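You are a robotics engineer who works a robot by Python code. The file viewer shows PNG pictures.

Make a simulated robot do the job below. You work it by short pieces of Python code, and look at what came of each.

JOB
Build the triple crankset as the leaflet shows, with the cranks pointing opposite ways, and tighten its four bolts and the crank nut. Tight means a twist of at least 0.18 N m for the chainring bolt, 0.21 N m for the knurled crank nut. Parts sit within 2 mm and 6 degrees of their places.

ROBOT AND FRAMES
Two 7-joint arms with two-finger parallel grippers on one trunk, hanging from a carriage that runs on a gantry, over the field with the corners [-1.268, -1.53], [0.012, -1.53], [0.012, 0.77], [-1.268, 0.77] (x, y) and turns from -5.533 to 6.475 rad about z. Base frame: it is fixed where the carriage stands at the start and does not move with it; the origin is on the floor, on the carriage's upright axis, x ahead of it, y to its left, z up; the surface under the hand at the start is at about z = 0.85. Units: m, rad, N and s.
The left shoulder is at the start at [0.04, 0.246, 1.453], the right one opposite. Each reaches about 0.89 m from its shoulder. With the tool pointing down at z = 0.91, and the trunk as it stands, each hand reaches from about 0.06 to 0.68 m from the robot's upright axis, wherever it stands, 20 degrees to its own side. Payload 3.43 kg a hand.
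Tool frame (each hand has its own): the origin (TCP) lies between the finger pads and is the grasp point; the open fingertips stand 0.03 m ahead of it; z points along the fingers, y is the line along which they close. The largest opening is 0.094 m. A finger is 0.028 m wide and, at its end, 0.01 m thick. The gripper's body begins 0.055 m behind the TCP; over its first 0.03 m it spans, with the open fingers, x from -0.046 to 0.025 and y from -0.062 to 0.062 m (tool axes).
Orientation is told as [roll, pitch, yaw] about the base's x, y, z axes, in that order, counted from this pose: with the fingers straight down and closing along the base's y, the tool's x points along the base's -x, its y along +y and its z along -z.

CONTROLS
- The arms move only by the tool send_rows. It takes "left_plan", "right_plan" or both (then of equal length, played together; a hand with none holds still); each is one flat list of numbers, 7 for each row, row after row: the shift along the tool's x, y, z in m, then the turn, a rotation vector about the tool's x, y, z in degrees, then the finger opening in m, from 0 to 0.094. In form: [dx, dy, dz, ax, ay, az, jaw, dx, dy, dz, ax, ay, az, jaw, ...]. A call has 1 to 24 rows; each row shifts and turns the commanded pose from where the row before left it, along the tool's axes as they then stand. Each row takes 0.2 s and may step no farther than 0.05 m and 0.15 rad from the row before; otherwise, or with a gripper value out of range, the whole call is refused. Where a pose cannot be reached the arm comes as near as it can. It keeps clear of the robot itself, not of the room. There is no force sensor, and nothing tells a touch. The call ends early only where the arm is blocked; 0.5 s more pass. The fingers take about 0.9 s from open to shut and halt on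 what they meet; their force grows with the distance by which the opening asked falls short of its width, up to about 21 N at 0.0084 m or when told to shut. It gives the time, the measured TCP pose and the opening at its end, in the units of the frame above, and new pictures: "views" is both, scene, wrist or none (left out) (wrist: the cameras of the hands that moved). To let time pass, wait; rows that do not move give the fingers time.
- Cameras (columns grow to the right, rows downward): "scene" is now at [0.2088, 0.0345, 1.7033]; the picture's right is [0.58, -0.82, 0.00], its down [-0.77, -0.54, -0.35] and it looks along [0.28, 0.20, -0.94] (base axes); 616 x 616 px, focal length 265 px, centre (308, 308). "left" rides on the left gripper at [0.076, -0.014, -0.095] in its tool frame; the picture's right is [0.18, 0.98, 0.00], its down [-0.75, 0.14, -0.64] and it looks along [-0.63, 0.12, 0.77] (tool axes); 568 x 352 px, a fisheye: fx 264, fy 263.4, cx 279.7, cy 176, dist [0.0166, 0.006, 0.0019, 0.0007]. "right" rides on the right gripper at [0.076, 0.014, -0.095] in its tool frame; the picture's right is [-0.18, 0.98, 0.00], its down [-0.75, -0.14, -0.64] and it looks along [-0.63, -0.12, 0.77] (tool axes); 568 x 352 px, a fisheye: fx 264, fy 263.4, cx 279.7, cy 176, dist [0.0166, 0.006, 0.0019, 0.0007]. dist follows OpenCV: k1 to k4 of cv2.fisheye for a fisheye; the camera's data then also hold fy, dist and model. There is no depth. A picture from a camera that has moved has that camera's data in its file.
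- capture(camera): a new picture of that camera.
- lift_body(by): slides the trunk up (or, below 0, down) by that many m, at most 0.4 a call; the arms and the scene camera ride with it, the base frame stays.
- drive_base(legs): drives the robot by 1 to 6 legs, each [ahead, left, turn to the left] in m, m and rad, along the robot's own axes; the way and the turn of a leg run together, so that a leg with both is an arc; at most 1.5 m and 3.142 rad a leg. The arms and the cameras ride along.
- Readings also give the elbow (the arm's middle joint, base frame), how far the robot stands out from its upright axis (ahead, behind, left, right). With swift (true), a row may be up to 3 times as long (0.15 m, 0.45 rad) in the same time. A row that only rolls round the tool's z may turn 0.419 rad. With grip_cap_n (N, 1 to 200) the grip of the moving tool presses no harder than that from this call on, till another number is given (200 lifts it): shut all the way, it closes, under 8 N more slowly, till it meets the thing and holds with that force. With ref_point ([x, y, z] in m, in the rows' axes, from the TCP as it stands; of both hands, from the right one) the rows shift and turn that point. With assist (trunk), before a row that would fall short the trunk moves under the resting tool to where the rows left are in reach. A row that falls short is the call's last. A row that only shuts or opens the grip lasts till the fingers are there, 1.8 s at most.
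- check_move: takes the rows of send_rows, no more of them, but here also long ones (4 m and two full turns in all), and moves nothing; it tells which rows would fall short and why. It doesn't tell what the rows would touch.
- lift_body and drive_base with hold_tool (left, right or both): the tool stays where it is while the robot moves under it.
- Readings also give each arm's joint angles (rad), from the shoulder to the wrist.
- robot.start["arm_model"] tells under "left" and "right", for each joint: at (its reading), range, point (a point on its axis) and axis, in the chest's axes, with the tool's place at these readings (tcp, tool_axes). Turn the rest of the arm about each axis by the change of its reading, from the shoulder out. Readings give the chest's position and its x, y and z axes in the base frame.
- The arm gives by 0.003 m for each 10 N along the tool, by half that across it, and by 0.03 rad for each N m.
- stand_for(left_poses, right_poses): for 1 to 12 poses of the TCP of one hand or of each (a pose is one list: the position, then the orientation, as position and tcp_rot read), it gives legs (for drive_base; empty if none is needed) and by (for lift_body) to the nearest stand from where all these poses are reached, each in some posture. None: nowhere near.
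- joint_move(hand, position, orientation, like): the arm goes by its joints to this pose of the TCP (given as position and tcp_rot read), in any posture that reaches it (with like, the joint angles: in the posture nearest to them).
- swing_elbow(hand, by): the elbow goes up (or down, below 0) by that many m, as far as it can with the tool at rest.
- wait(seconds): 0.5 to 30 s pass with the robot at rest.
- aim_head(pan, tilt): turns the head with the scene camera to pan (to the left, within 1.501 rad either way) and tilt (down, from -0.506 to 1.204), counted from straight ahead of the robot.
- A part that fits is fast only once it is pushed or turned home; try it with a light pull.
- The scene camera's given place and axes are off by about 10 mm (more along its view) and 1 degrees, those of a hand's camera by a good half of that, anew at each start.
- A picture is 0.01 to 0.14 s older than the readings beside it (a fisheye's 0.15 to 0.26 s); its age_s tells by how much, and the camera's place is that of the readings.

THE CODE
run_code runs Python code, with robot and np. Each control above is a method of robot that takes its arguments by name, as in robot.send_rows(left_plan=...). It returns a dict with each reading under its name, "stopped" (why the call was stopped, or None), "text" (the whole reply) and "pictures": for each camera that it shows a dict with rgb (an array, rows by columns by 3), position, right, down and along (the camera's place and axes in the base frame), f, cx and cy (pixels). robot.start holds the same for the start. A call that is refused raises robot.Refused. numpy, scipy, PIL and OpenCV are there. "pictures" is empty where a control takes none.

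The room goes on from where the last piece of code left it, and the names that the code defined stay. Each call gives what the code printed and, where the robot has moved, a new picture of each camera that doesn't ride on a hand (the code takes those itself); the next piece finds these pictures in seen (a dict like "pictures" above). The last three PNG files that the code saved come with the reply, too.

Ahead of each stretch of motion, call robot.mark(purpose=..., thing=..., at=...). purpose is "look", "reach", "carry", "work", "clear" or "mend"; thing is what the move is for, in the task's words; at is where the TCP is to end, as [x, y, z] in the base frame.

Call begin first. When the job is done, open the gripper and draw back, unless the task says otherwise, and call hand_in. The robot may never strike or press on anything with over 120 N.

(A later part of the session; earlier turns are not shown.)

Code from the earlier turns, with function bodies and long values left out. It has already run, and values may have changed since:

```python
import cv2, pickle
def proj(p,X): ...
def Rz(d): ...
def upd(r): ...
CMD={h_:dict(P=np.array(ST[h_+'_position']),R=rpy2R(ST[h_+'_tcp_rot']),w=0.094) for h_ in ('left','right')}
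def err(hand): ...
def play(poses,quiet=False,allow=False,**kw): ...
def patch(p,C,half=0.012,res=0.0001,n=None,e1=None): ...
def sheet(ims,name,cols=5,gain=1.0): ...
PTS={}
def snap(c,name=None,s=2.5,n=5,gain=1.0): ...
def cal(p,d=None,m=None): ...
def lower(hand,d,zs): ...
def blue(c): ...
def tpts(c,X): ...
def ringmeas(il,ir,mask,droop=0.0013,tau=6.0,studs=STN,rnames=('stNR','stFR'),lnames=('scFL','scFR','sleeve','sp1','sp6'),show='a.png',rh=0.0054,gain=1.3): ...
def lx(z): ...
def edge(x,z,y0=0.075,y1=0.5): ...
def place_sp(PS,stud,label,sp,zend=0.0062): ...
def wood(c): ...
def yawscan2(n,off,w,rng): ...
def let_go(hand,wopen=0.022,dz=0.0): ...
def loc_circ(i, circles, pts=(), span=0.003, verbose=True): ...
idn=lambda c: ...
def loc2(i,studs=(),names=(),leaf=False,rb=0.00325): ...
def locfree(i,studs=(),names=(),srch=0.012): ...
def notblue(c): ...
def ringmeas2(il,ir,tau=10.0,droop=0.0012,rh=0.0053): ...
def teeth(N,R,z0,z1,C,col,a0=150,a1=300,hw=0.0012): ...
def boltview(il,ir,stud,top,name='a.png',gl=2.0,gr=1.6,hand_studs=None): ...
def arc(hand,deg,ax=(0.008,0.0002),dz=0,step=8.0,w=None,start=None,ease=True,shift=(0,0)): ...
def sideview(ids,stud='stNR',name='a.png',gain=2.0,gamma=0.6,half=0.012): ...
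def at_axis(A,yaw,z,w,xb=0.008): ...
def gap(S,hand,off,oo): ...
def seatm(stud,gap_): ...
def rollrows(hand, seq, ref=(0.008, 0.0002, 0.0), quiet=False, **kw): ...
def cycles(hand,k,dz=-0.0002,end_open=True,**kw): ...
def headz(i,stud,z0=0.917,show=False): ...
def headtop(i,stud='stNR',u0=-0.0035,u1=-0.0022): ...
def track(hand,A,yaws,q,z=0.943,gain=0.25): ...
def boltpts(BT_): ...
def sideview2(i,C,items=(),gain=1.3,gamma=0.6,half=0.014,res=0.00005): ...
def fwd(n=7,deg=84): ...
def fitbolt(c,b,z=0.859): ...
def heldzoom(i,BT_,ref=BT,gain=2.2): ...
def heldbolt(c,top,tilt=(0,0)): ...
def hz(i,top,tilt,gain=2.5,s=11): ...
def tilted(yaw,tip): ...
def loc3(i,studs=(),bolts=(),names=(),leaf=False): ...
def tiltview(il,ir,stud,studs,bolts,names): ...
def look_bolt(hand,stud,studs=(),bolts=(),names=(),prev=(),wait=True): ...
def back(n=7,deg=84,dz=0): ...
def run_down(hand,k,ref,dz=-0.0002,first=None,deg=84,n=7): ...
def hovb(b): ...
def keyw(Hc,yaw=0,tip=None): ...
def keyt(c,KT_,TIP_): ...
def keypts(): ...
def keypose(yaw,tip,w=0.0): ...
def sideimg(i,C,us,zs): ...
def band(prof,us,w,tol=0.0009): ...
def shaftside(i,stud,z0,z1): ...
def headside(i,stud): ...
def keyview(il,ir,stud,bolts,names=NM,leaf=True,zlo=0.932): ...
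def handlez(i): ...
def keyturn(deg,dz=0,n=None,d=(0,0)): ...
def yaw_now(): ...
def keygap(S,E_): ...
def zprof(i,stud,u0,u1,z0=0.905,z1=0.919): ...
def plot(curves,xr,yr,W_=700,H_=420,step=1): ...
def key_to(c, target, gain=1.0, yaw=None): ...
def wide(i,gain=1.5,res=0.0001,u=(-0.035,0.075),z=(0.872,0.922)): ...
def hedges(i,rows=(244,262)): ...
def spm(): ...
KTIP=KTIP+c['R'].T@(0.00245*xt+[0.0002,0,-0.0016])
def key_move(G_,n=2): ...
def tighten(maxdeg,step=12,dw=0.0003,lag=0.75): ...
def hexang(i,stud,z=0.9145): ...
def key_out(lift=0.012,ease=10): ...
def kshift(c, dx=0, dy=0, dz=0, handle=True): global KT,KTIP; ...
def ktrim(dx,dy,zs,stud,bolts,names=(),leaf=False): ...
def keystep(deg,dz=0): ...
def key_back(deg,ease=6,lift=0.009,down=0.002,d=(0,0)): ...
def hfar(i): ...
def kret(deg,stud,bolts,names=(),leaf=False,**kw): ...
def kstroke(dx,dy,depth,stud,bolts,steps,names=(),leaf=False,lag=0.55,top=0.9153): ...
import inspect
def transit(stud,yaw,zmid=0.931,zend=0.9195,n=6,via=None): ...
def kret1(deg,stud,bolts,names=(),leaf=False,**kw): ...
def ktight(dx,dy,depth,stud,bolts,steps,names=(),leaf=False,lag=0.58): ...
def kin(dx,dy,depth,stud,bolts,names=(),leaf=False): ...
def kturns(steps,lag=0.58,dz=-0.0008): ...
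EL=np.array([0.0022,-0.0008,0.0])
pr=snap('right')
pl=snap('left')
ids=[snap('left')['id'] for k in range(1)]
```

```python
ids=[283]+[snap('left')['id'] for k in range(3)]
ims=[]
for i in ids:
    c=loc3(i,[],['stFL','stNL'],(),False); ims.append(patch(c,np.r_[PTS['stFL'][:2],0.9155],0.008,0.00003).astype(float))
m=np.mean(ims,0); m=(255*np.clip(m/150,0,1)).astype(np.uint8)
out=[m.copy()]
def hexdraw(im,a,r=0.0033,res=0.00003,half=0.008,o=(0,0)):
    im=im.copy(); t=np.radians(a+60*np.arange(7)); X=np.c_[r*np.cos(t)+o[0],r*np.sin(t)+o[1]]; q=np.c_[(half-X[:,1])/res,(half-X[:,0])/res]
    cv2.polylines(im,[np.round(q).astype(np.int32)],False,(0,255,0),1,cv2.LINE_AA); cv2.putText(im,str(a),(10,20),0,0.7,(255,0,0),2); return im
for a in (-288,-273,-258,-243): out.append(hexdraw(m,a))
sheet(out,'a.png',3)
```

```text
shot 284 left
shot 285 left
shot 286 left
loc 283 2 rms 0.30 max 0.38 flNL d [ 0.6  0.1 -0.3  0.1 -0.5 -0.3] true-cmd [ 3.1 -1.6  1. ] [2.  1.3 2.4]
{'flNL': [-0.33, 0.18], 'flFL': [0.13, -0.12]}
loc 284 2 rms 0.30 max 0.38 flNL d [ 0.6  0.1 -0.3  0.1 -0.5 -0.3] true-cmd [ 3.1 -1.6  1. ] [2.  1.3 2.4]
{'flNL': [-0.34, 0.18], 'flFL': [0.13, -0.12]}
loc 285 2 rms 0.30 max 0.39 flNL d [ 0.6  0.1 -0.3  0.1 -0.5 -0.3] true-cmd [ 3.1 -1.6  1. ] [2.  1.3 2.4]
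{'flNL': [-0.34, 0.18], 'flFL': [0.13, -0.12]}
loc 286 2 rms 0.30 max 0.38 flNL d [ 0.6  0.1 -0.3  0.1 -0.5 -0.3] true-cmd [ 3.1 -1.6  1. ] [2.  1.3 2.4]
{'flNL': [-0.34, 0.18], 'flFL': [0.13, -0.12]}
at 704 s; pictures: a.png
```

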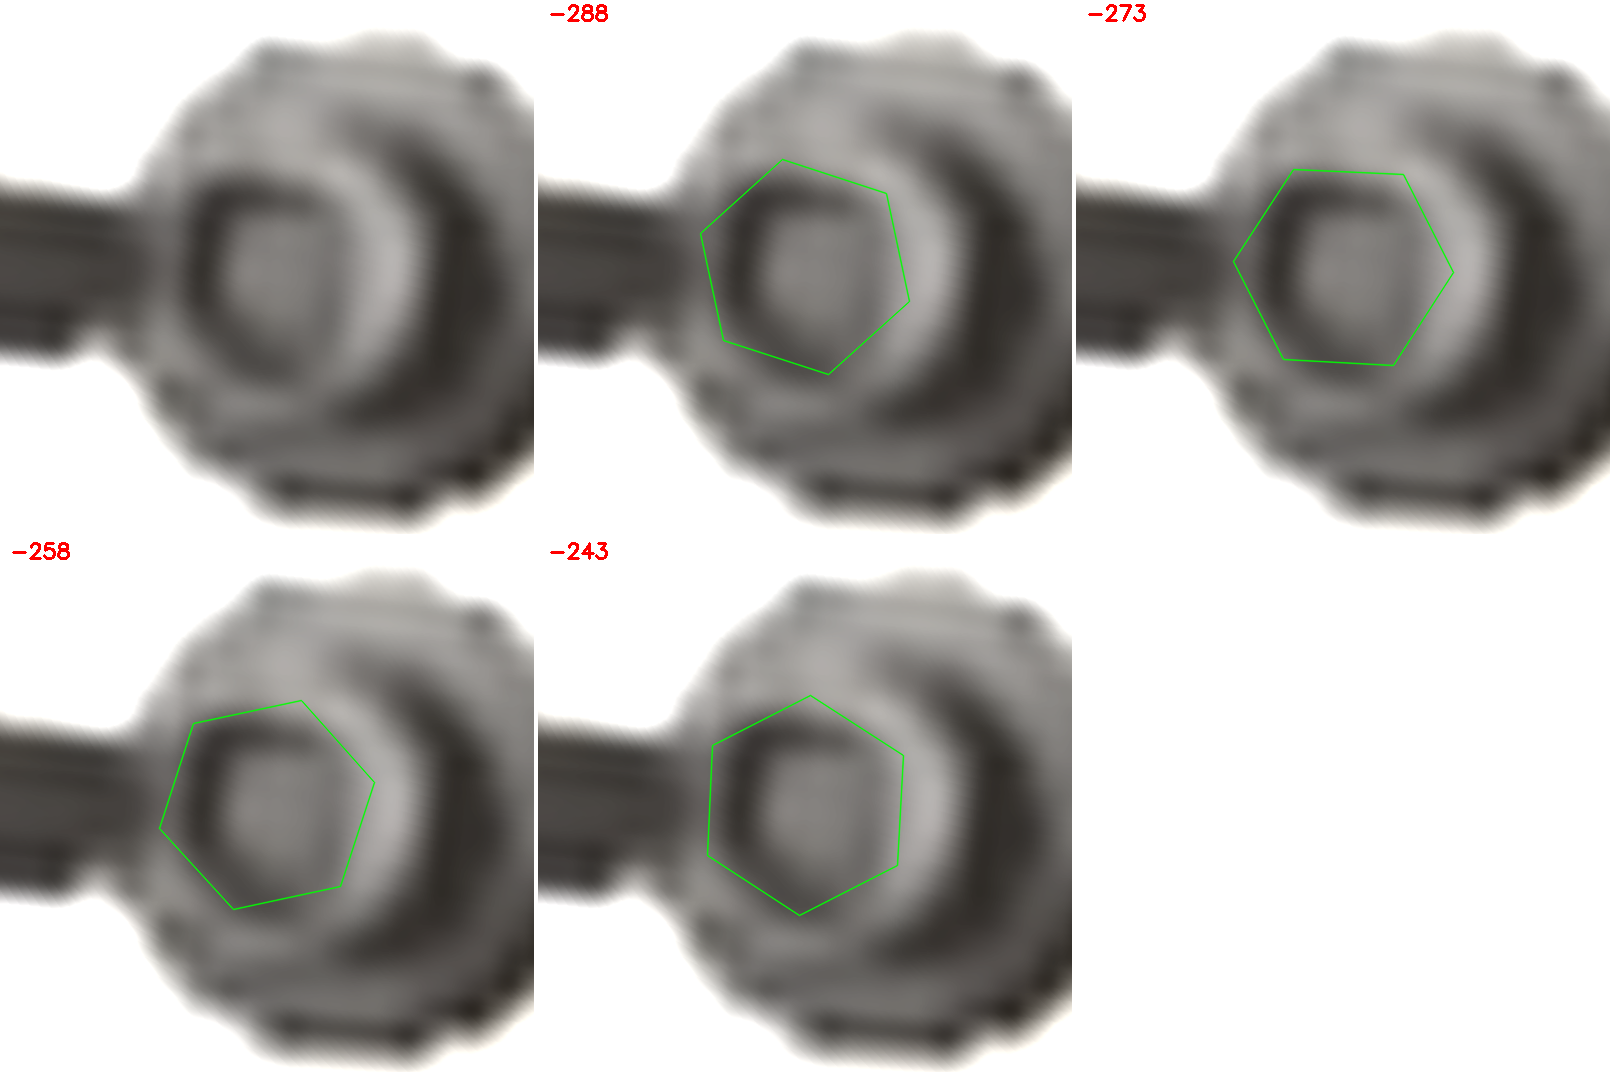

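```python
from scipy.optimize import least_squares
from scipy.ndimage import gaussian_filter
def hexfit(i,stud,z=0.9152,depth=0.0035,show=True,ap0=0.0028):
    c=cal(i); C=np.r_[PTS[stud][:2],z]; u0=proj(c,C)[0]; u0=np.round(u0).astype(int); H=7; ss=6
    # local homography pixel->plane
    g=np.array([[a,b] for a in np.linspace(-.008,.008,5) for b in np.linspace(-.008,.008,5)]); uv=proj(c,C+np.c_[g,np.zeros(len(g))])
    A=np.linalg.lstsq(np.c_[uv-u0,np.ones(len(uv))],g,rcond=None)[0]
    t=(np.arange(-H*ss,(H+1)*ss)+0.5)/ss-0.5; U,V=np.meshgrid(t,t); X=np.stack([U,V,np.ones_like(U)],-1)@A
    v=C-c['position']; sh=v[:2]/abs(v[2])*depth
    img=c['rgb'][u0[1]-H:u0[1]+H+1,u0[0]-H:u0[0]+H+1].astype(float).mean(2)
    Xc=X.reshape(2*H+1,ss,2*H+1,ss,2).mean((1,3))
    def basis(p,a):
        Y=X-p[:2]/1000; n=np.stack([np.cos(a+np.pi/6+np.arange(6)*np.pi/3),np.sin(a+np.pi/6+np.arange(6)*np.pi/3)],1)
        sm=lambda d:np.clip(0.5-d/0.00015,0,1)
        ins=sm((Y@n.T).max(-1)-p[2]/1000); fl=sm(((Y+sh*p[3])@n.T).max(-1)-p[2]/1000)*ins
        B=[1-ins,(1-ins)*Y[...,0]*300,(1-ins)*Y[...,1]*300,fl,ins-fl]
        return np.stack([gaussian_filter(b,p[4]*ss).reshape(2*H+1,ss,2*H+1,ss).mean((1,3)) for b in B],-1)
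    out=[]; m=None
    for a in range(0,60,5):
        p=np.array([0,0,ap0*1000,0.8,0.35])
        for it in range(2):
            if m is None: m=np.linalg.norm(Xc,axis=-1)<0.0039
            def f(p):
                B=basis(p,np.radians(a))[m]; x=np.linalg.lstsq(B,img[m],rcond=None)[0]; return np.r_[B@x-img[m],(p[2]-ap0*1000)*30,(p[3]-0.9)*15,(p[4]-0.35)*30]
            r=least_squares(f,p,diff_step=None,x_scale=1,bounds=([-1.2,-1.2,2.2,0.2,0.1],[1.2,1.2,3.3,1.5,0.9]),max_nfev=25); p=r.x
        out.append((a,round(float(np.sqrt(2*r.cost/m.sum())),2),np.round(p,2)))
    b=min(out,key=lambda o:o[1]); print(i,stud,'best',b,[o[1] for o in out]); return b
for st_ in ('stFL','stNL','stFR'):
    try: hexfit(283,st_,z=0.9153 if st_=='stFL' else 0.9144)
    except Exception as e: print(e)
for i in (256,273): hexfit(i,'stFL',0.9155)
hexfit(273,'stNL',0.9144); hexfit(256,'stNR',0.9144);hexfit(256,'stFR',0.9144)
print(hexang(283,'stFL',0.9153))
```

```text
283 stFL best (5, 7.04, array([0.03, 0.22, 2.74, 1.05, 0.2 ])) [7.09, 7.04, 7.17, 7.32, 7.47, 7.49, 7.5, 7.46, 7.35, 7.27, 7.23, 7.15]
283 stNL best (20, 4.23, array([-0.63, -0.03,  2.92,  0.95,  0.37])) [4.62, 4.44, 4.32, 4.25, 4.23, 4.29, 4.41, 4.54, 4.63, 4.73, 4.81, 4.78]
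283 stFR best (30, 2.92, array([-0.78, -0.51,  3.14,  0.83,  0.25])) [3.14, 3.13, 3.09, 3.03, 2.98, 2.94, 2.92, 2.97, 3.02, 3.34, 3.39, 3.43]
256 stFL best (15, 4.9, array([ 0.35, -0.22,  3.04,  1.29,  0.29])) [5.34, 5.16, 5.07, 4.9, 5.1, 5.36, 5.47, 5.43, 5.47, 5.57, 5.59, 5.5]
273 stFL best (35, 4.58, array([-0.13, -0.33,  3.08,  1.01,  0.22])) [5.21, 5.25, 5.17, 5.03, 4.84, 4.69, 4.59, 4.58, 4.65, 4.69, 4.8, 5.04]
273 stNL best (25, 2.57, array([ 0.03, -0.05,  2.71,  0.91,  0.44])) [2.9, 2.82, 2.75, 2.65, 2.58, 2.57, 2.63, 2.71, 2.79, 2.86, 2.91, 2.89]
256 stNR best (45, 5.14, array([ 0.23, -0.39,  2.68,  0.9 ,  0.53])) [5.42, 5.56, 5.68, 5.79, 5.76, 5.71, 5.57, 5.41, 5.24, 5.14, 5.18, 5.27]
256 stFR best (25, 4.8, array([ 0.42, -0.52,  2.83,  1.14,  0.41])) [5.19, 5.21, 5.11, 4.86, 4.81, 4.8, 4.92, 4.95, 4.9, 4.88, 4.96, 5.1]
(np.float64(22.0), np.float64(0.02), np.float64(2.28))
at 704 s; pictures: none, as the robot has not moved
```

```python
S=keyturn(-102,-0.0105,n=13); print(np.min(keygap(S,EL)))
robot.mark(purpose='work',thing='chainring bolt',at=list(np.round(S[-1][0],4)))
play({'left':S}); upd(robot.wait(seconds=0.5)); pl=snap('left'); pr=snap('right'); print(hfar(pl['id']))
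c,d=keyview(pl['id'],pr['id'],'stFL',['stFL','stNL','stFR'],(),False)
```

```text
6.8
left t 706.7 P [0.4456, 0.3092, 1.0447] w 0.0175 err mm [ 3.5 -2.4 -0.4] deg [0.06 0.27 0.22] q [1.735, 0.049, -2.005, 1.459, -1.225, 0.414, -0.276] cz 1.3677
shot 287 left
shot 288 right
[151.12, 279.9]
loc 287 3 rms 0.09 max 0.13 flFR d [-0.4 -0.3  0.3 -0.4  0.4 -0.3] true-cmd [ 3.1 -2.2 -0.3] [0.9 3.9 4.3]
{'flNL': [-0.02, 0.03], 'flFL': [0.02, -0.09], 'flFR': [0.01, 0.13]}
socket - tip [ 1.2   1.2  -0.52] lean [-0.22  0.05] w 0.0175
loc 288 24 rms 0.10 max 0.19 L10 d [-1.3  0.  -1.   0.3  0.3 -0. ] true-cmd [-0.4  3.5  0.9] [ 3.3 -0.3  0.7]
{}
side: shaft u at socket -0.60 slope 0.02 deg width 4.87 | head u -0.58 (w 8.9) | model shaft u 0.58 slope 0.14 [ 0.42 -0.91]
at 707 s; pictures: scene, a.png
```

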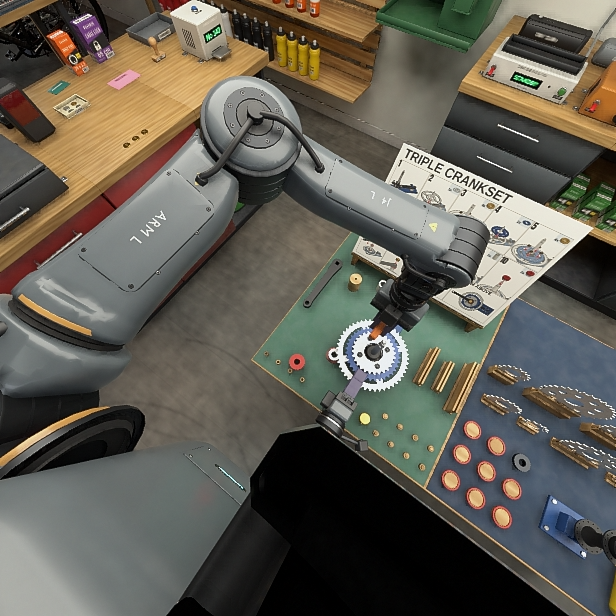

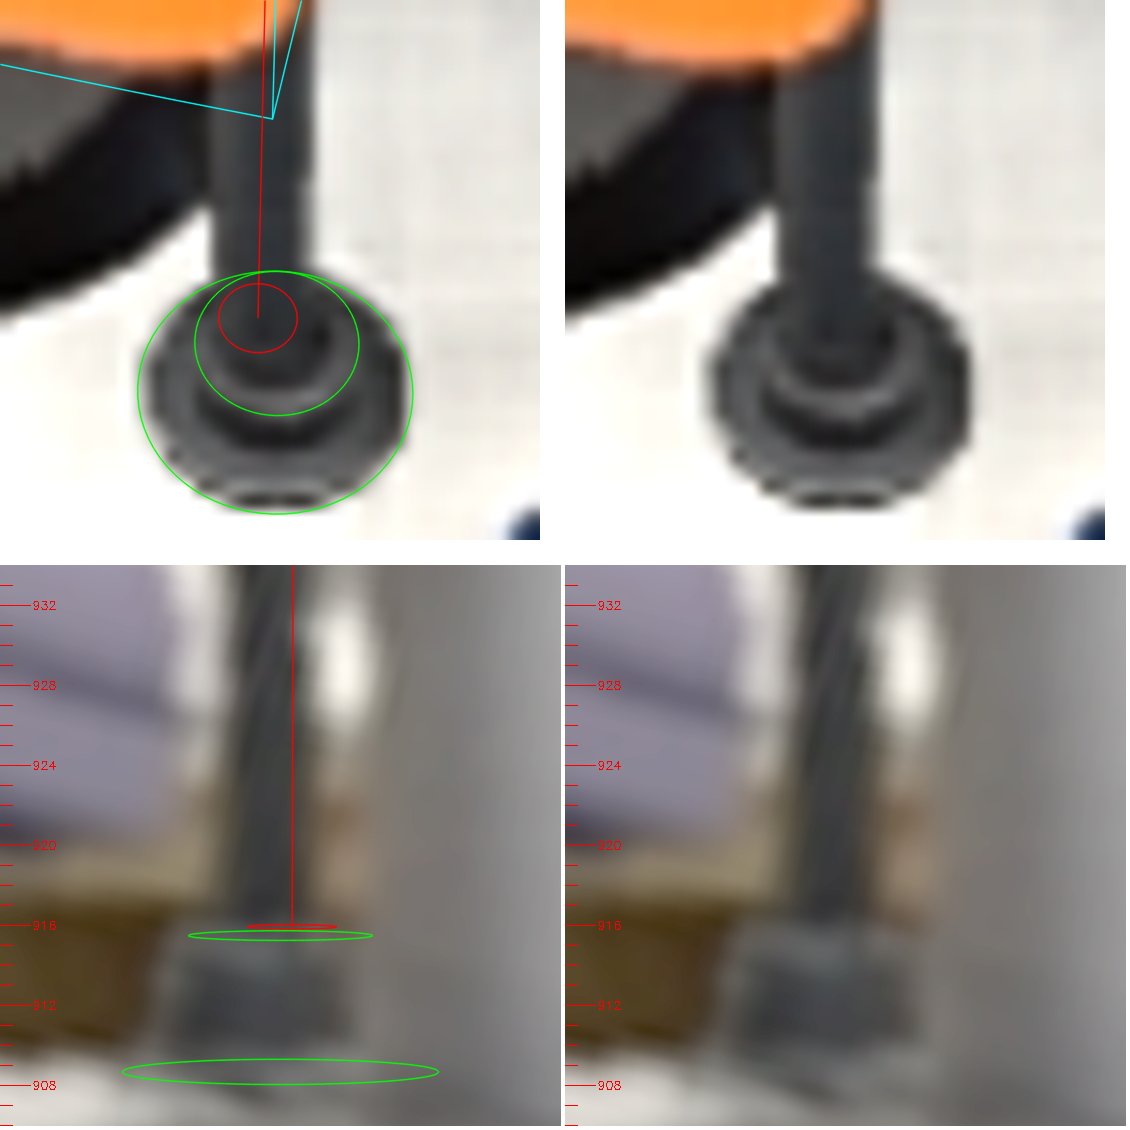

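```python
c,d=ktrim(0.6,0.3,[-0.2],'stFL',['stFL','stNL','stFR'],(),False)
```

```text
left t 707.5 P [0.4456, 0.3092, 1.0447] w 0.0175 err mm [ 2.9 -2.7 -0.2] deg [0.06 0.27 0.22] q [1.735, 0.049, -2.005, 1.459, -1.225, 0.414, -0.278] cz 1.3677
shot 289 left
shot 290 right
loc 289 3 rms 0.11 max 0.15 flFR d [-0.5 -0.3  0.3 -0.4  0.4 -0.4] true-cmd [ 2.6 -2.6 -0.1] [0.9 3.8 4.1]
{'flNL': [-0.04, 0.03], 'flFL': [0.04, -0.11], 'flFR': [0.0, 0.15]}
socket - tip [ 1.17  1.26 -0.53] lean [-0.22  0.05] w 0.0175
loc 290 24 rms 0.10 max 0.20 L10 d [-1.3  0.  -1.   0.3  0.4 -0. ] true-cmd [-0.5  3.5  0.9] [ 3.3 -0.3  0.7]
{}
side: shaft u at socket -0.51 slope -0.09 deg width 4.90 | head u -0.60 (w 8.7) | model shaft u 0.64 slope 0.14 [ 0.42 -0.91]
at 708 s; pictures: scene, a.png
```

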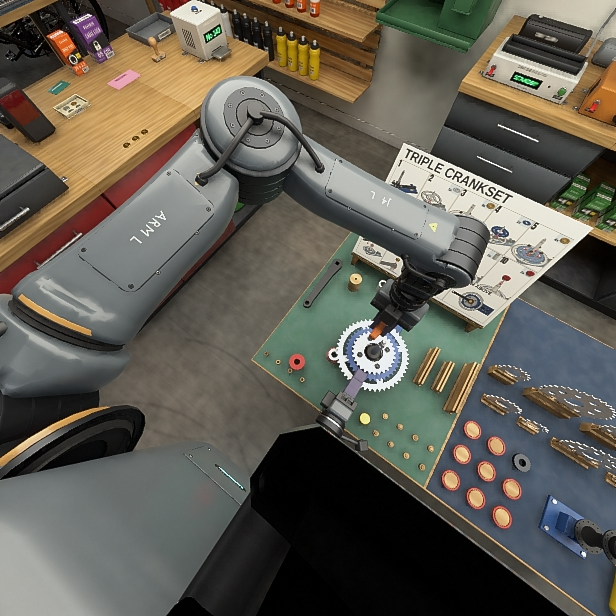

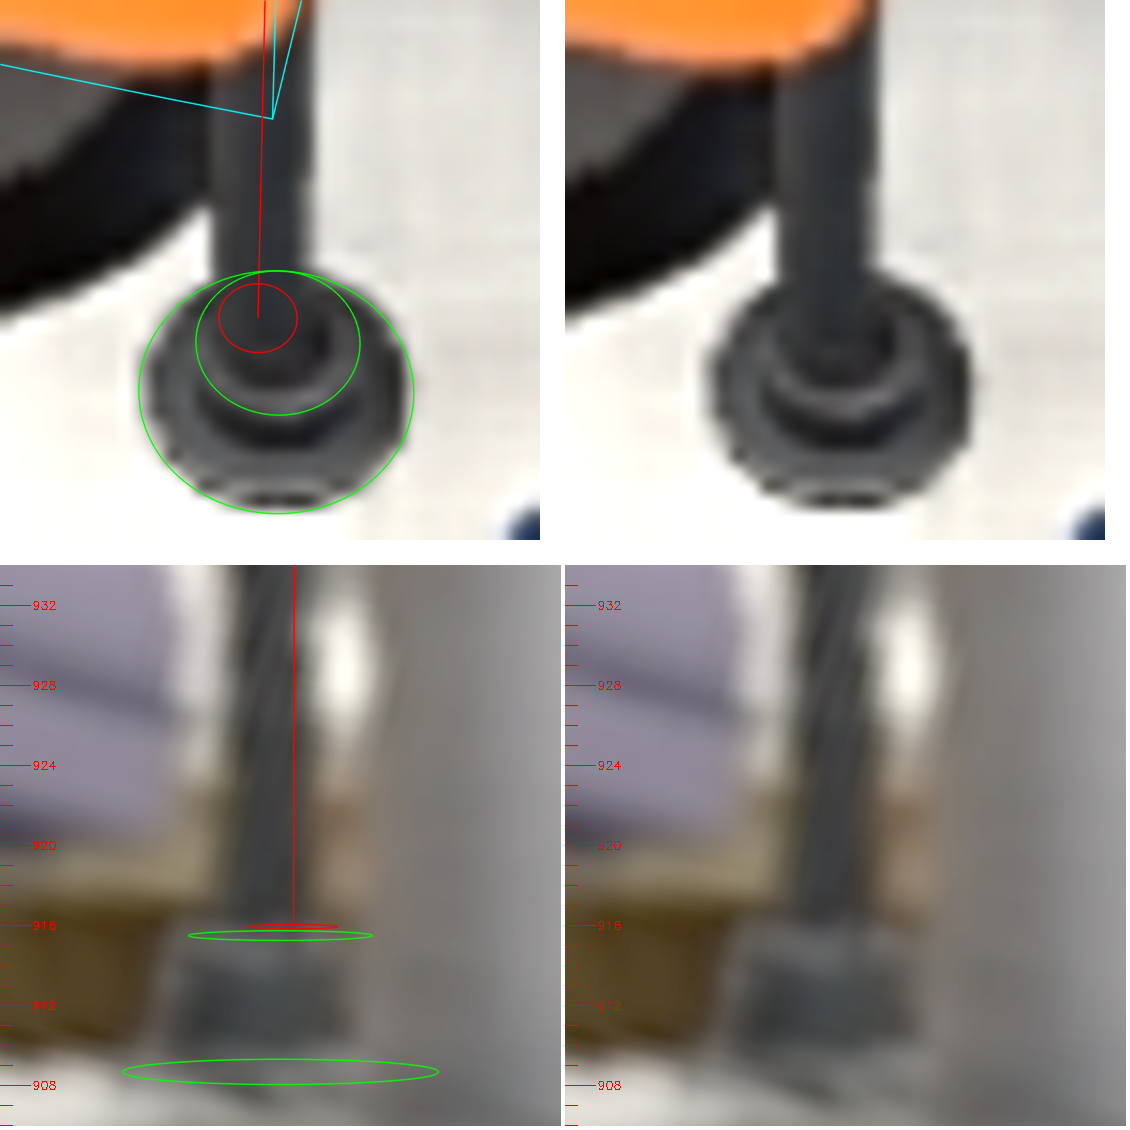

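```python
c,d=ktrim(0.0,0.0,[1.3],'stFL',['stFL','stNL','stFR'],(),False)
```

```text
left t 708.6 P [0.4467, 0.3109, 1.0452] w 0.0175 err mm [ 4. -1. -1.] deg [0.16 0.15 0.19] q [1.737, 0.051, -2.005, 1.457, -1.227, 0.415, -0.281] cz 1.3677
shot 291 left
shot 292 right
loc 291 3 rms 0.16 max 0.21 flFR d [-0.1 -0.5  0.2 -0.6  0.1 -0.4] true-cmd [ 3.6 -1.6 -0.1] [0.2 3.5 4.5]
{'flNL': [-0.02, 0.02], 'flFL': [0.02, -0.18], 'flFR': [0.05, 0.21]}
socket - tip [ 0.13  0.43 -1.77] lean [-0.21  0.01] w 0.0175
loc 292 24 rms 0.10 max 0.20 L10 d [-1.3  0.  -1.   0.3  0.3 -0. ] true-cmd [-0.4  3.5  0.9] [ 3.3 -0.4  0.7]
{}
side: shaft u at socket -0.74 slope -0.12 deg width 4.90 | head u -0.68 (w 8.6) | model shaft u 0.33 slope 0.10 [ 0.42 -0.91]
at 709 s; pictures: scene, a.png
```

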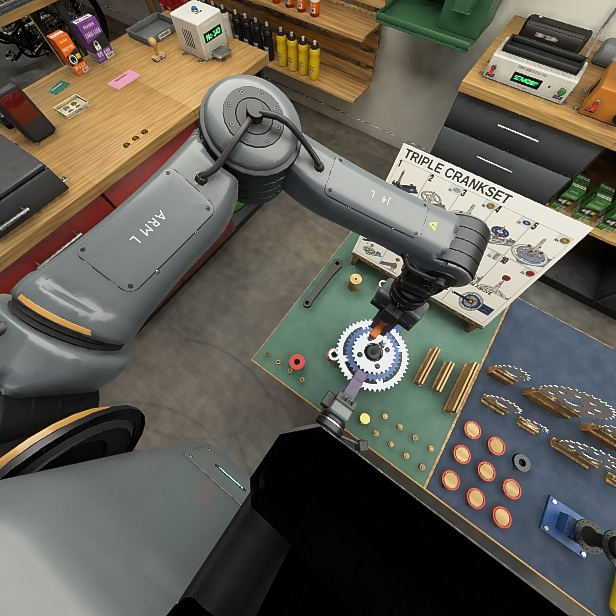

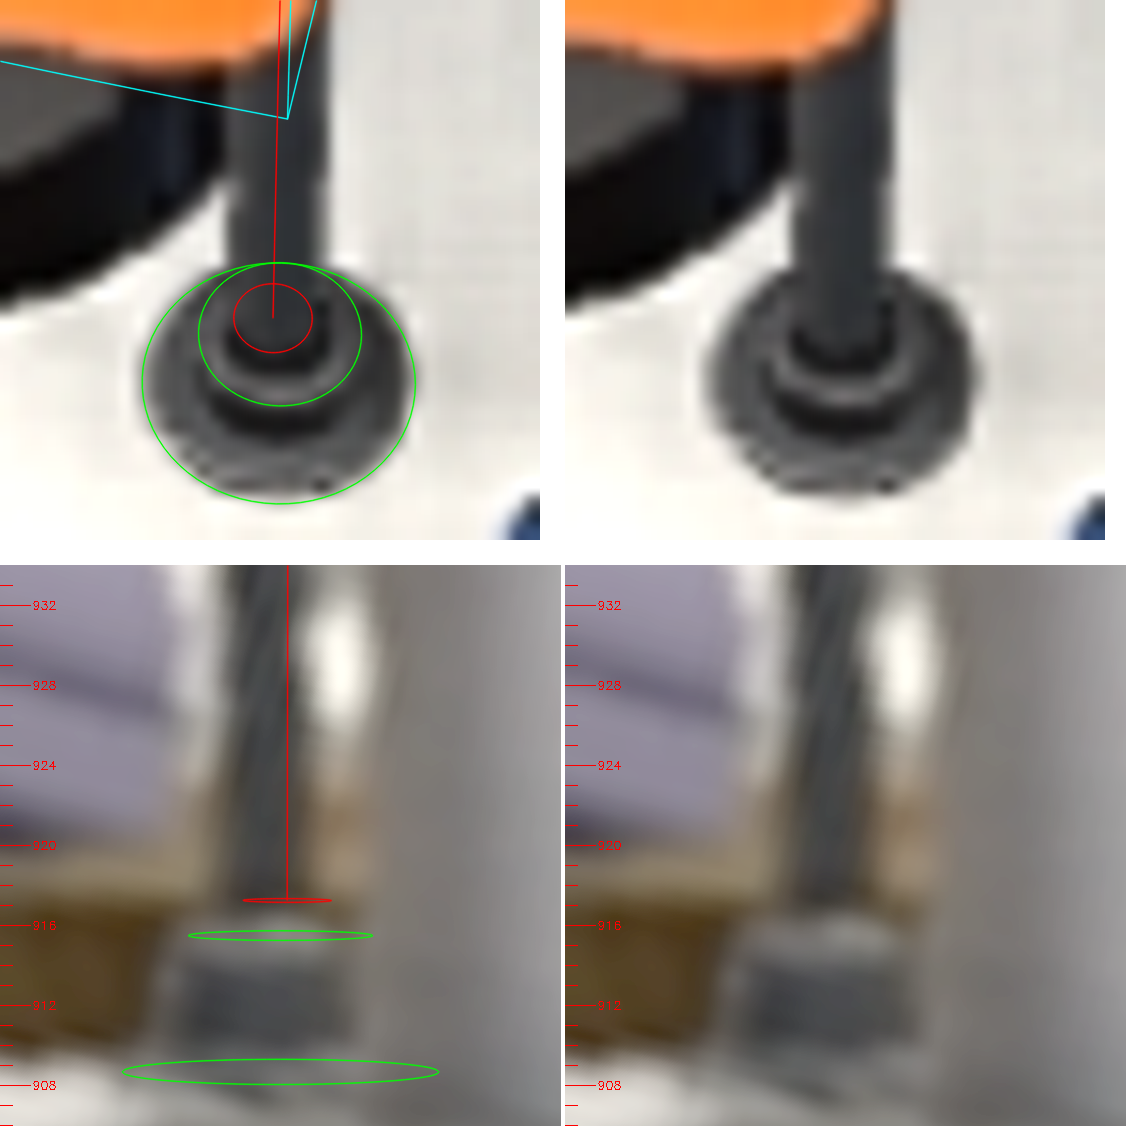

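```python
c,d=kin(0.0,0.0,5.4,'stFL',['stFL','stNL','stFR']); print(err('left'))
if d[2]>0.002 and np.linalg.norm(d[:2])<0.0011: kturns((51,51))
```

```text
shot 293 left
loc 293 3 rms 0.12 max 0.18 flFL d [ 0.6  0.1 -0.3 -0.  -0.5 -0.3] true-cmd [ 4.5 -1.7  3.5] [3.1 6.4 3.8]
{'flNL': [-0.02, -0.02], 'flFL': [0.01, -0.18], 'flFR': [-0.0, 0.11]}
socket - tip [-0.42  0.12  0.02] lean [-0.37  0.18] w 0.0175
(array([ 4.0903, -1.472 ,  3.7842]), array([0.127 , 0.3808, 0.2602]))
at 710 s; pictures: scene, a.png
```

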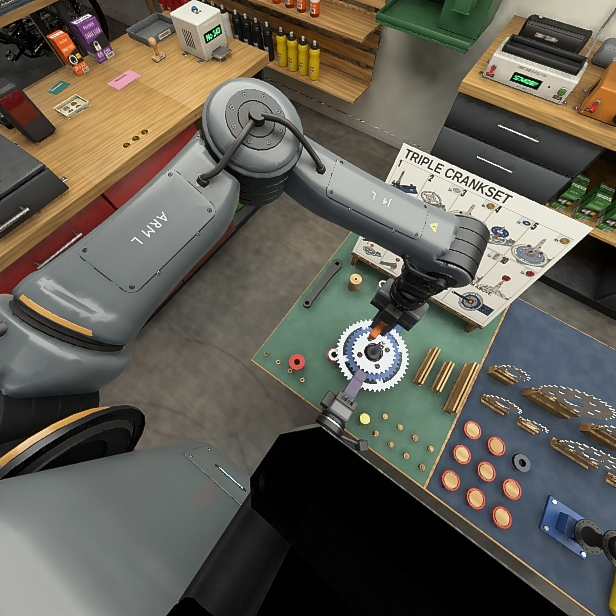

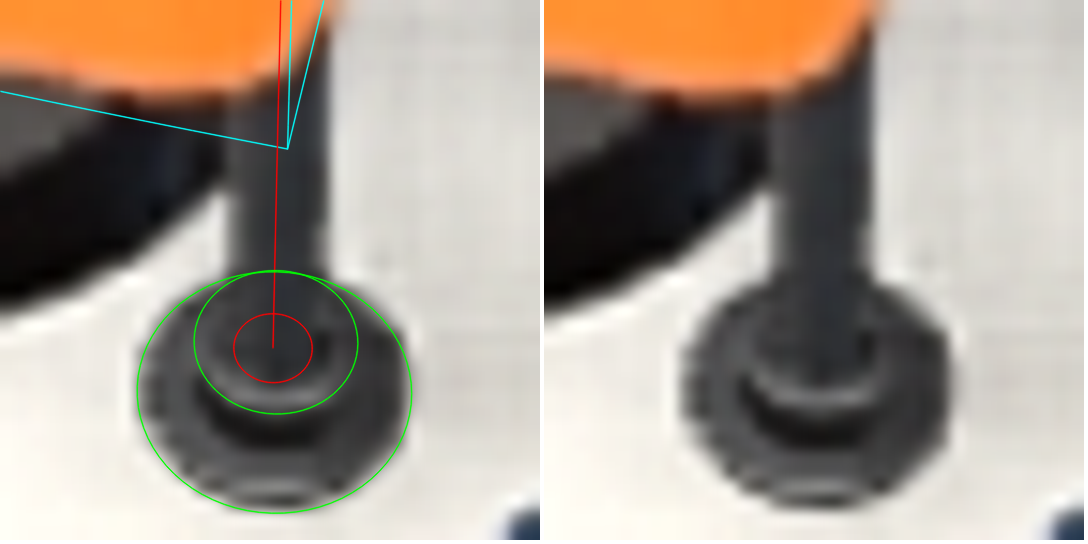

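```python
robot.mark(purpose='mend',thing='hex key',at=list(np.round(CMD['left']['P']+[0,0,0.005],4)))
c0=CMD['left']; A=c0['P']+c0['R']@KTIP; S=[(c0['P']+[0,0,0.005],c0['R'],0.0)]
for t in (1/3,2/3,1): S.append((A+Rz(-20*t)@(c0['P']-A)+[-0.0004,0,0.0055],Rz(-20*t)@c0['R'],0.0))
play({'left':S}); upd(robot.wait(seconds=0.5)); pl=snap('left'); pr=snap('right'); print(hfar(pl['id']))
c,d=keyview(pl['id'],pr['id'],'stFL',['stFL','stNL','stFR'],(),False)
```

```text
left t 711.6 P [0.4454, 0.3106, 1.0449] w 0.0175 err mm [ 3.3 -0.7 -1.4] deg [0.27 0.37 0.38] q [1.78, -0.023, -2.075, 1.438, -1.218, 0.452, -0.593] cz 1.3677
shot 294 left
shot 295 right
[151.94, 281.09]
loc 294 2 rms 0.18 max 0.22 flFL d [ 0.4 -0.3 -0.2 -0.4 -0.3 -0.3] true-cmd [ 3.8 -1.6 -1.3] [5.2 5.6 8.4]
{'flFL': [-0.01, -0.22], 'flFR': [0.03, 0.13]}
socket - tip [ 0.62 -0.24 -0.72] lean [-0.33  0.3 ] w 0.0175
loc 295 24 rms 0.10 max 0.20 L10 d [-1.3  0.  -1.   0.3  0.4 -0. ] true-cmd [-0.4  3.5  1. ] [ 3.3 -0.3  0.7]
{}
side: shaft u at socket -1.59 slope 0.40 deg width 4.85 | head u -0.58 (w 8.7) | model shaft u -0.49 slope 0.41 [ 0.42 -0.91]
at 712 s; pictures: scene, a.png
```

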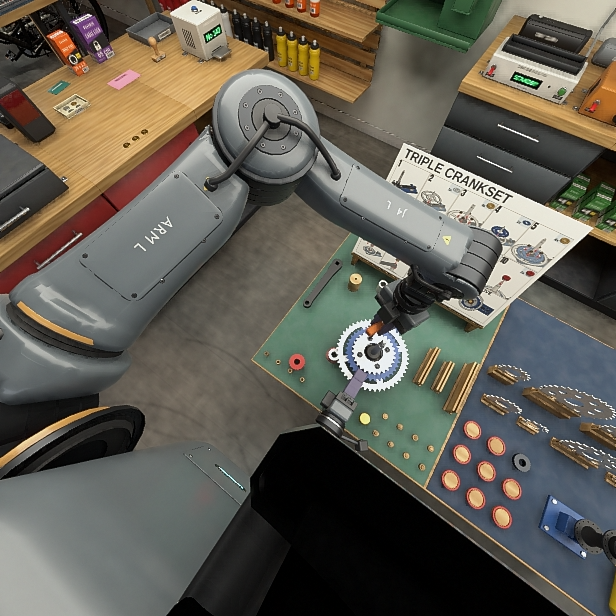

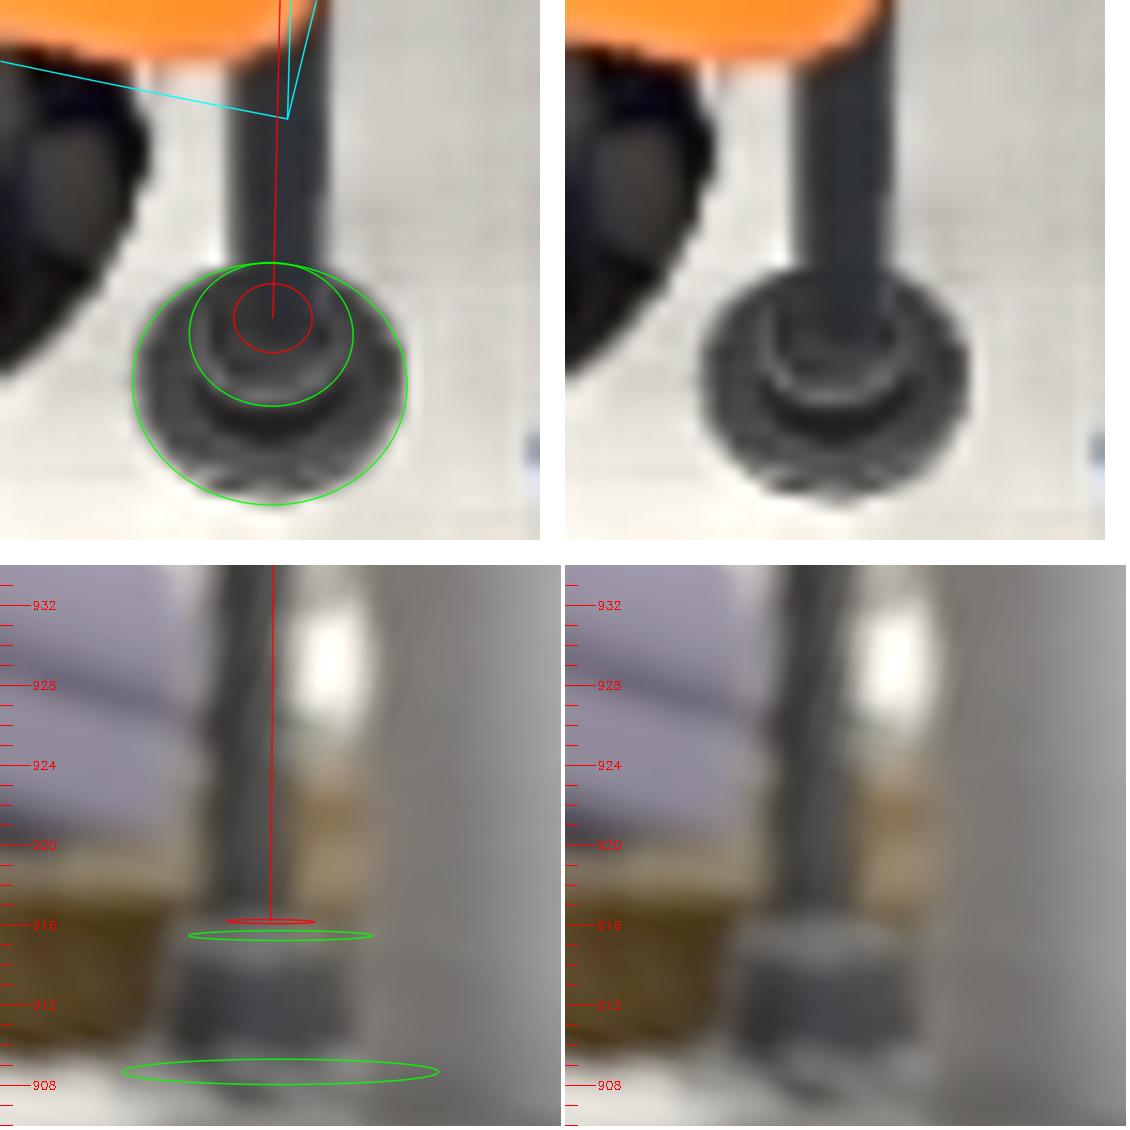

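```python
c,d=ktrim(0.2,-0.55,[0.25],'stFL',['stFL','stNL','stFR'],(),False)
```

```text
left t 712.5 P [0.4466, 0.3093, 1.0466] w 0.0175 err mm [ 4.3 -1.4  0. ] deg [0.17 0.54 0.64] q [1.782, -0.024, -2.075, 1.435, -1.22, 0.454, -0.592] cz 1.3677
shot 296 left
shot 297 right
loc 296 2 rms 0.19 max 0.22 flFL d [ 0.3 -0.1 -0.2 -0.2 -0.2 -0.4] true-cmd [ 4.4 -1.7 -0.3] [4.7 6.6 9.8]
{'flFL': [-0.02, -0.22], 'flFR': [0.0, 0.15]}
socket - tip [-0.07  0.5  -1.93] lean [-0.38  0.27] w 0.0175
loc 297 24 rms 0.10 max 0.20 L10 d [-1.3  0.  -1.   0.3  0.3 -0. ] true-cmd [-0.5  3.5  1. ] [ 3.3 -0.4  0.7]
{}
side: shaft u at socket -0.77 slope 0.46 deg width 4.80 | head u -0.68 (w 8.5) | model shaft u 0.47 slope 0.41 [ 0.42 -0.91]
at 713 s; pictures: scene, a.png
```

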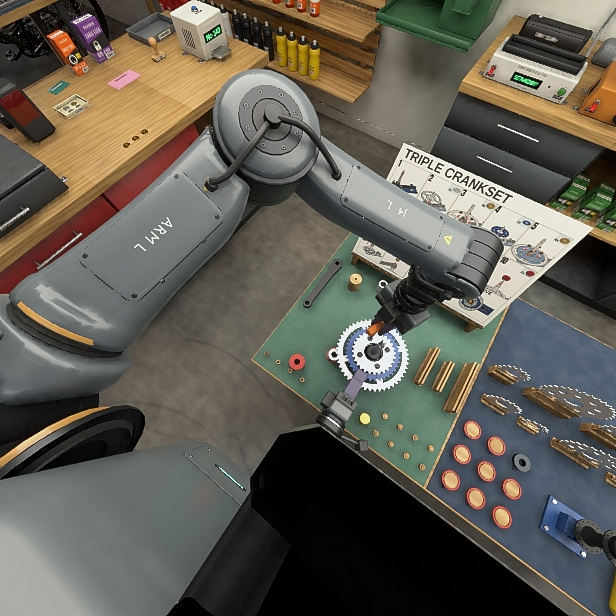

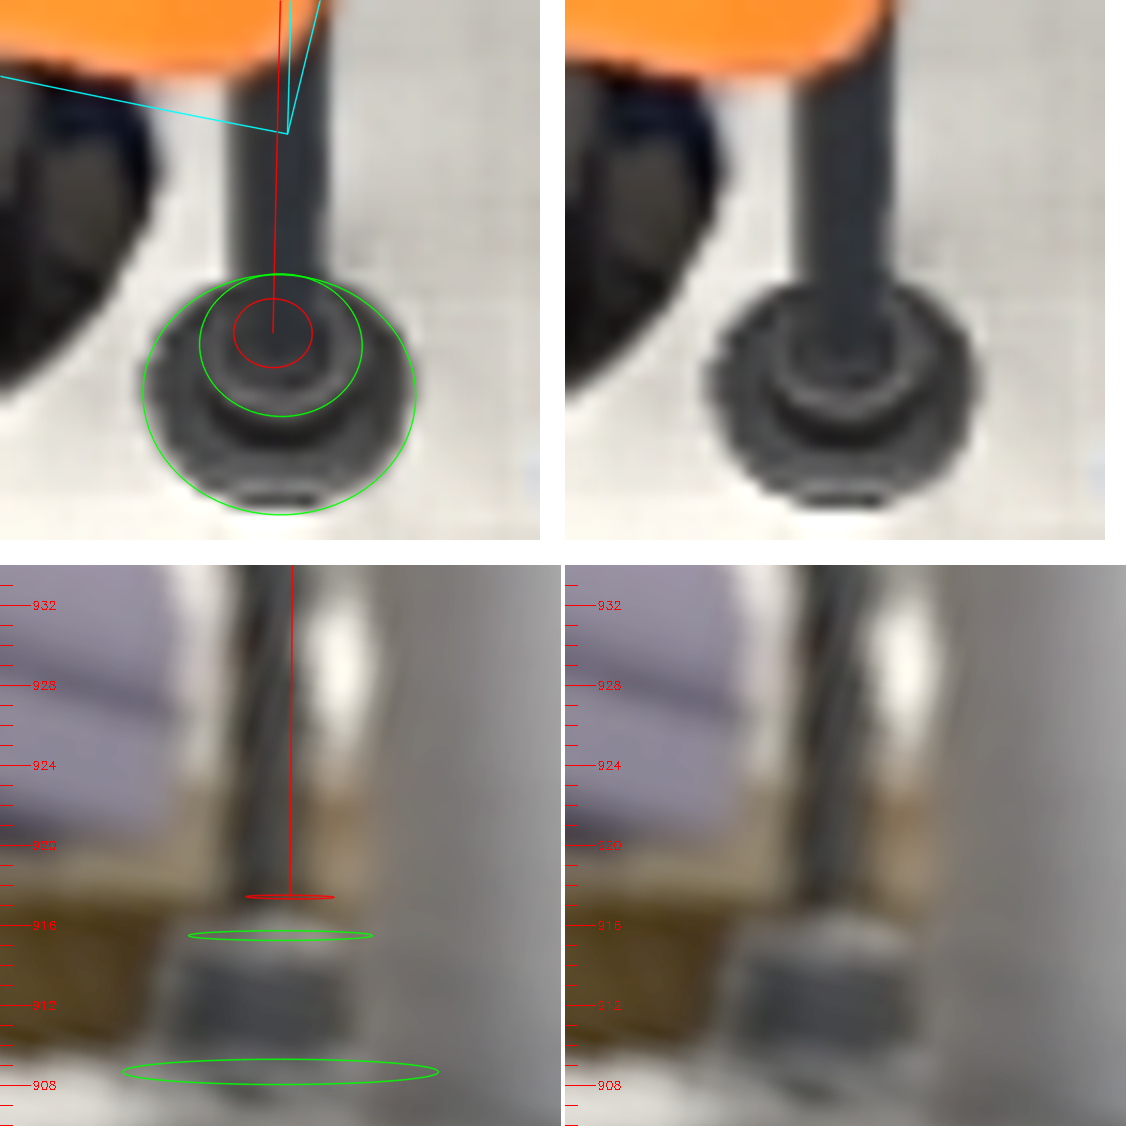

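```python
robot.mark(purpose='work',thing='chainring bolt',at=list(np.round(CMD['left']['P']+[0,0,-0.0055],4)))
c,d=kin(-0.25,0.1,5.4,'stFL',['stFL','stNL','stFR']); print(err('left'))
if d[2]>0.002 and np.linalg.norm(d[:2])<0.0011: kturns((41,41))
```

```text
shot 298 left
loc 298 2 rms 0.13 max 0.13 flFR d [ 0.   0.2 -0.1  0.  -0.  -0.3] true-cmd [ 3.9 -1.5  0.2] [3.7 0.4 8.6]
{'flFL': [0.02, -0.13], 'flFR': [-0.05, 0.12]}
socket - tip [-0.15  0.27  2.96] lean [-0.03  0.22] w 0.0175
(array([ 4.8262, -1.8016, -0.2658]), array([ 0.2761, -0.0162,  0.4575]))
yaw -247 t 715.8 w 17.5 err [ 3.6 -2.2  0.8] [ 0.2  -0.19 -0.02] J2,5,7 [-0.138, -1.117, -1.168]
   est -0.02
yaw -288 t 717.3 w 17.5 err [ 4.9 -1.5  0.7] [-0.01  0.38  0.37] J2,5,7 [-0.136, -1.079, -1.768]
   est 0.27
at 717 s; pictures: scene, a.png
```

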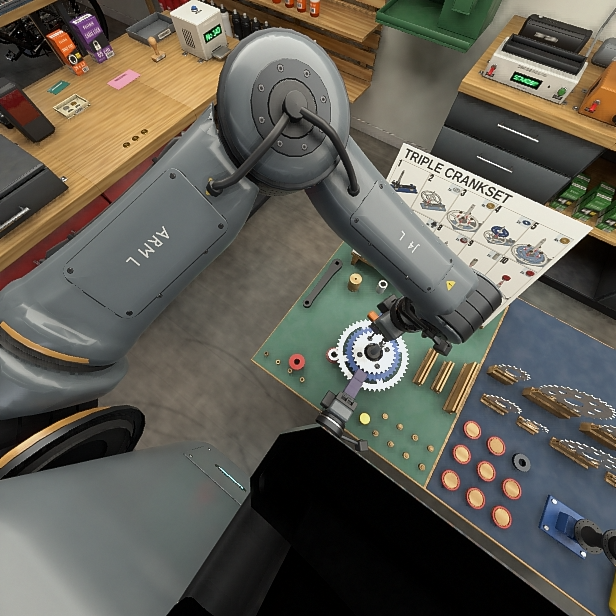

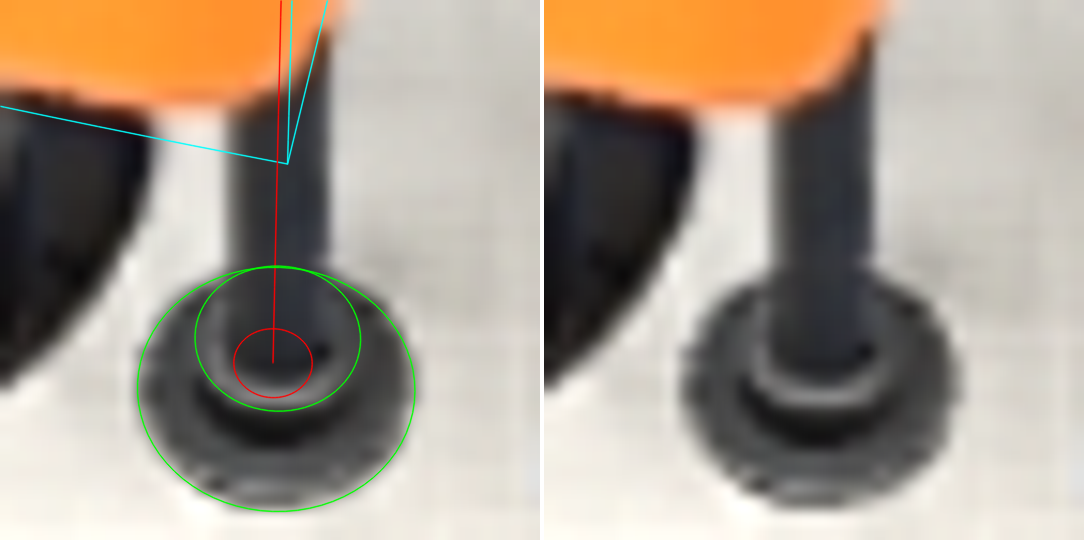

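```python
c,d=kret(127,'stFL',['stFL','stNL'],ease=8)
```

```text
left t 721.2 P [0.4453, 0.3107, 1.0465] w 0.0175 err mm [ 3.1 -1.5 -0.9] deg [0.21 0.18 0.62] q [1.681, 0.14, -1.913, 1.506, -1.229, 0.339, 0.14] cz 1.368
shot 299 left
shot 300 right
handle ends [152.34, 279.94]
loc 299 2 rms 0.10 max 0.12 flNL d [-0.1 -0.3  0.2 -0.2  0.2  0.2] true-cmd [ 3.5 -2.7 -0.5] [3.5 4.  6.8]
{'flNL': [0.03, 0.11], 'flFL': [-0.0, -0.07]}
socket - tip [ 0.76  1.47 -2.57] lean [-0.23  0.2 ] w 0.0175
loc 300 24 rms 0.10 max 0.16 L41 d [-1.2 -0.1 -1.  -0.5 -0.1 -0.3] true-cmd [-0.4  3.5  0.9] [ 3.4 -0.3  1. ]
{}
side: shaft u at socket -0.28 slope 0.20 deg width 4.75 | head u -0.48 (w 8.7) | model shaft u 1.00 slope 0.28 [ 0.42 -0.91]
at 722 s; pictures: scene, a.png
```

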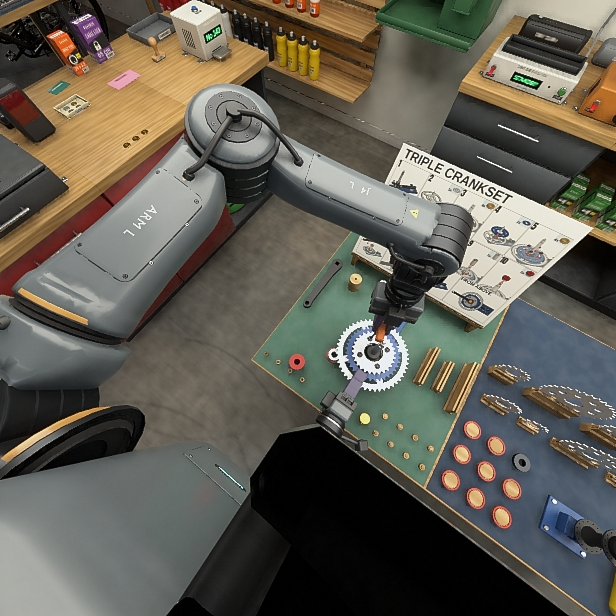

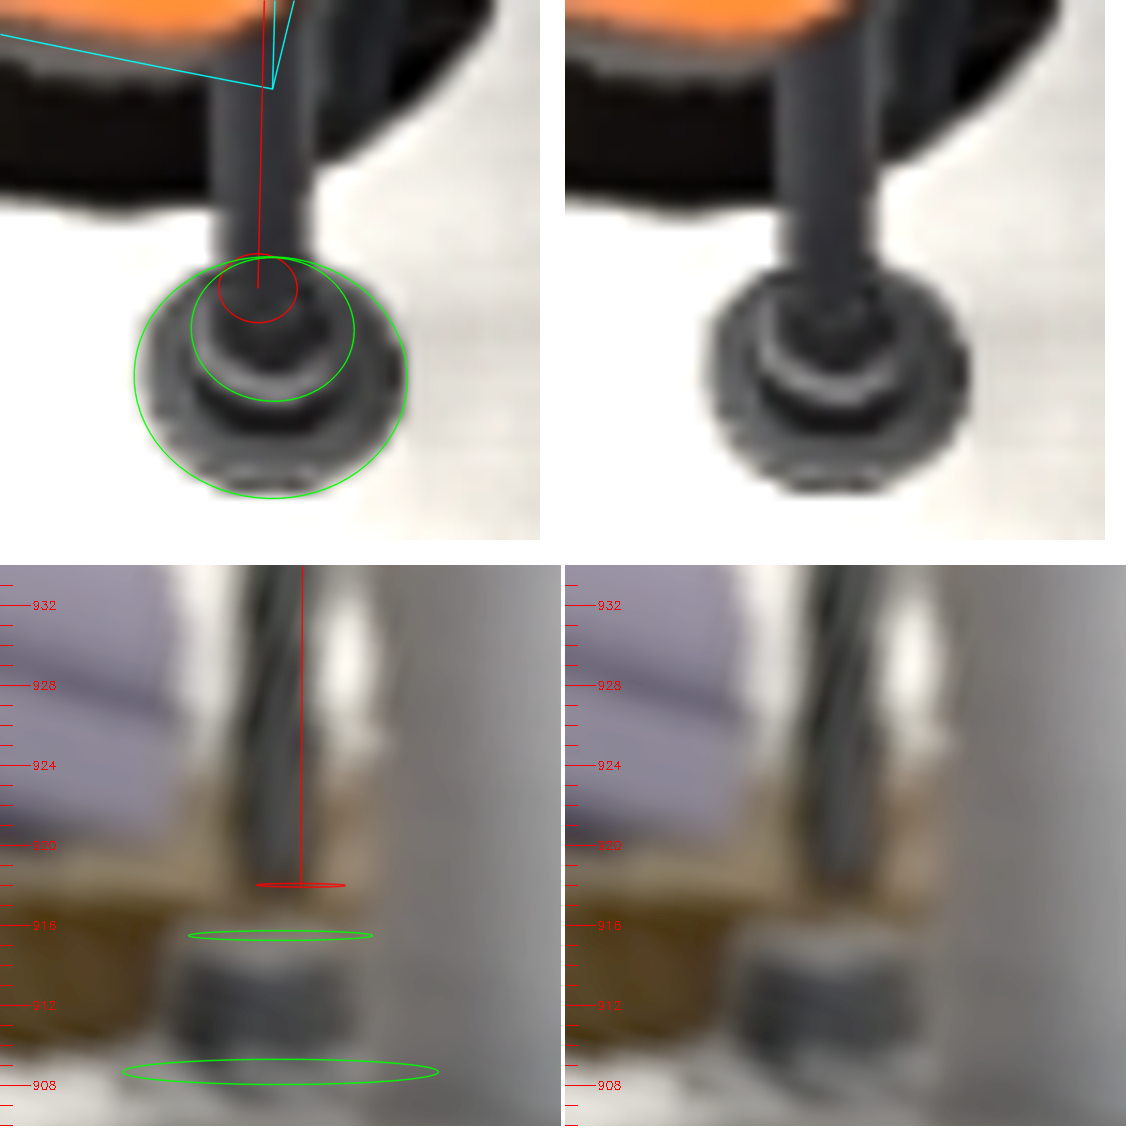

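```python
c,d=ktrim(0.0,0.1,[-1.7],'stFL',['stFL','stNL'],(),False)
```

```text
left t 722.1 P [0.4453, 0.3106, 1.0456] w 0.0175 err mm [ 3.1 -1.7 -0.1] deg [0.21 0.18 0.33] q [1.679, 0.143, -1.915, 1.51, -1.227, 0.337, 0.138] cz 1.368
shot 301 left
shot 302 right
loc 301 2 rms 0.07 max 0.07 flNL d [-0.2  0.1  0.1  0.1  0.2  0.2] true-cmd [ 2.9 -2.   0.1] [3.7 3.6 6.5]
{'flNL': [0.04, 0.06], 'flFL': [-0.06, -0.04]}
socket - tip [ 1.26  0.67 -1.42] lean [-0.21  0.21] w 0.0175
loc 302 24 rms 0.10 max 0.15 L17 d [-1.2 -0.1 -1.  -0.5 -0.  -0.3] true-cmd [-0.4  3.5  1. ] [ 3.5 -0.2  0.9]
{}
side: shaft u at socket -1.20 slope 0.26 deg width 4.75 | head u -0.55 (w 8.9) | model shaft u 0.07 slope 0.28 [ 0.42 -0.91]
at 723 s; pictures: scene, a.png
```

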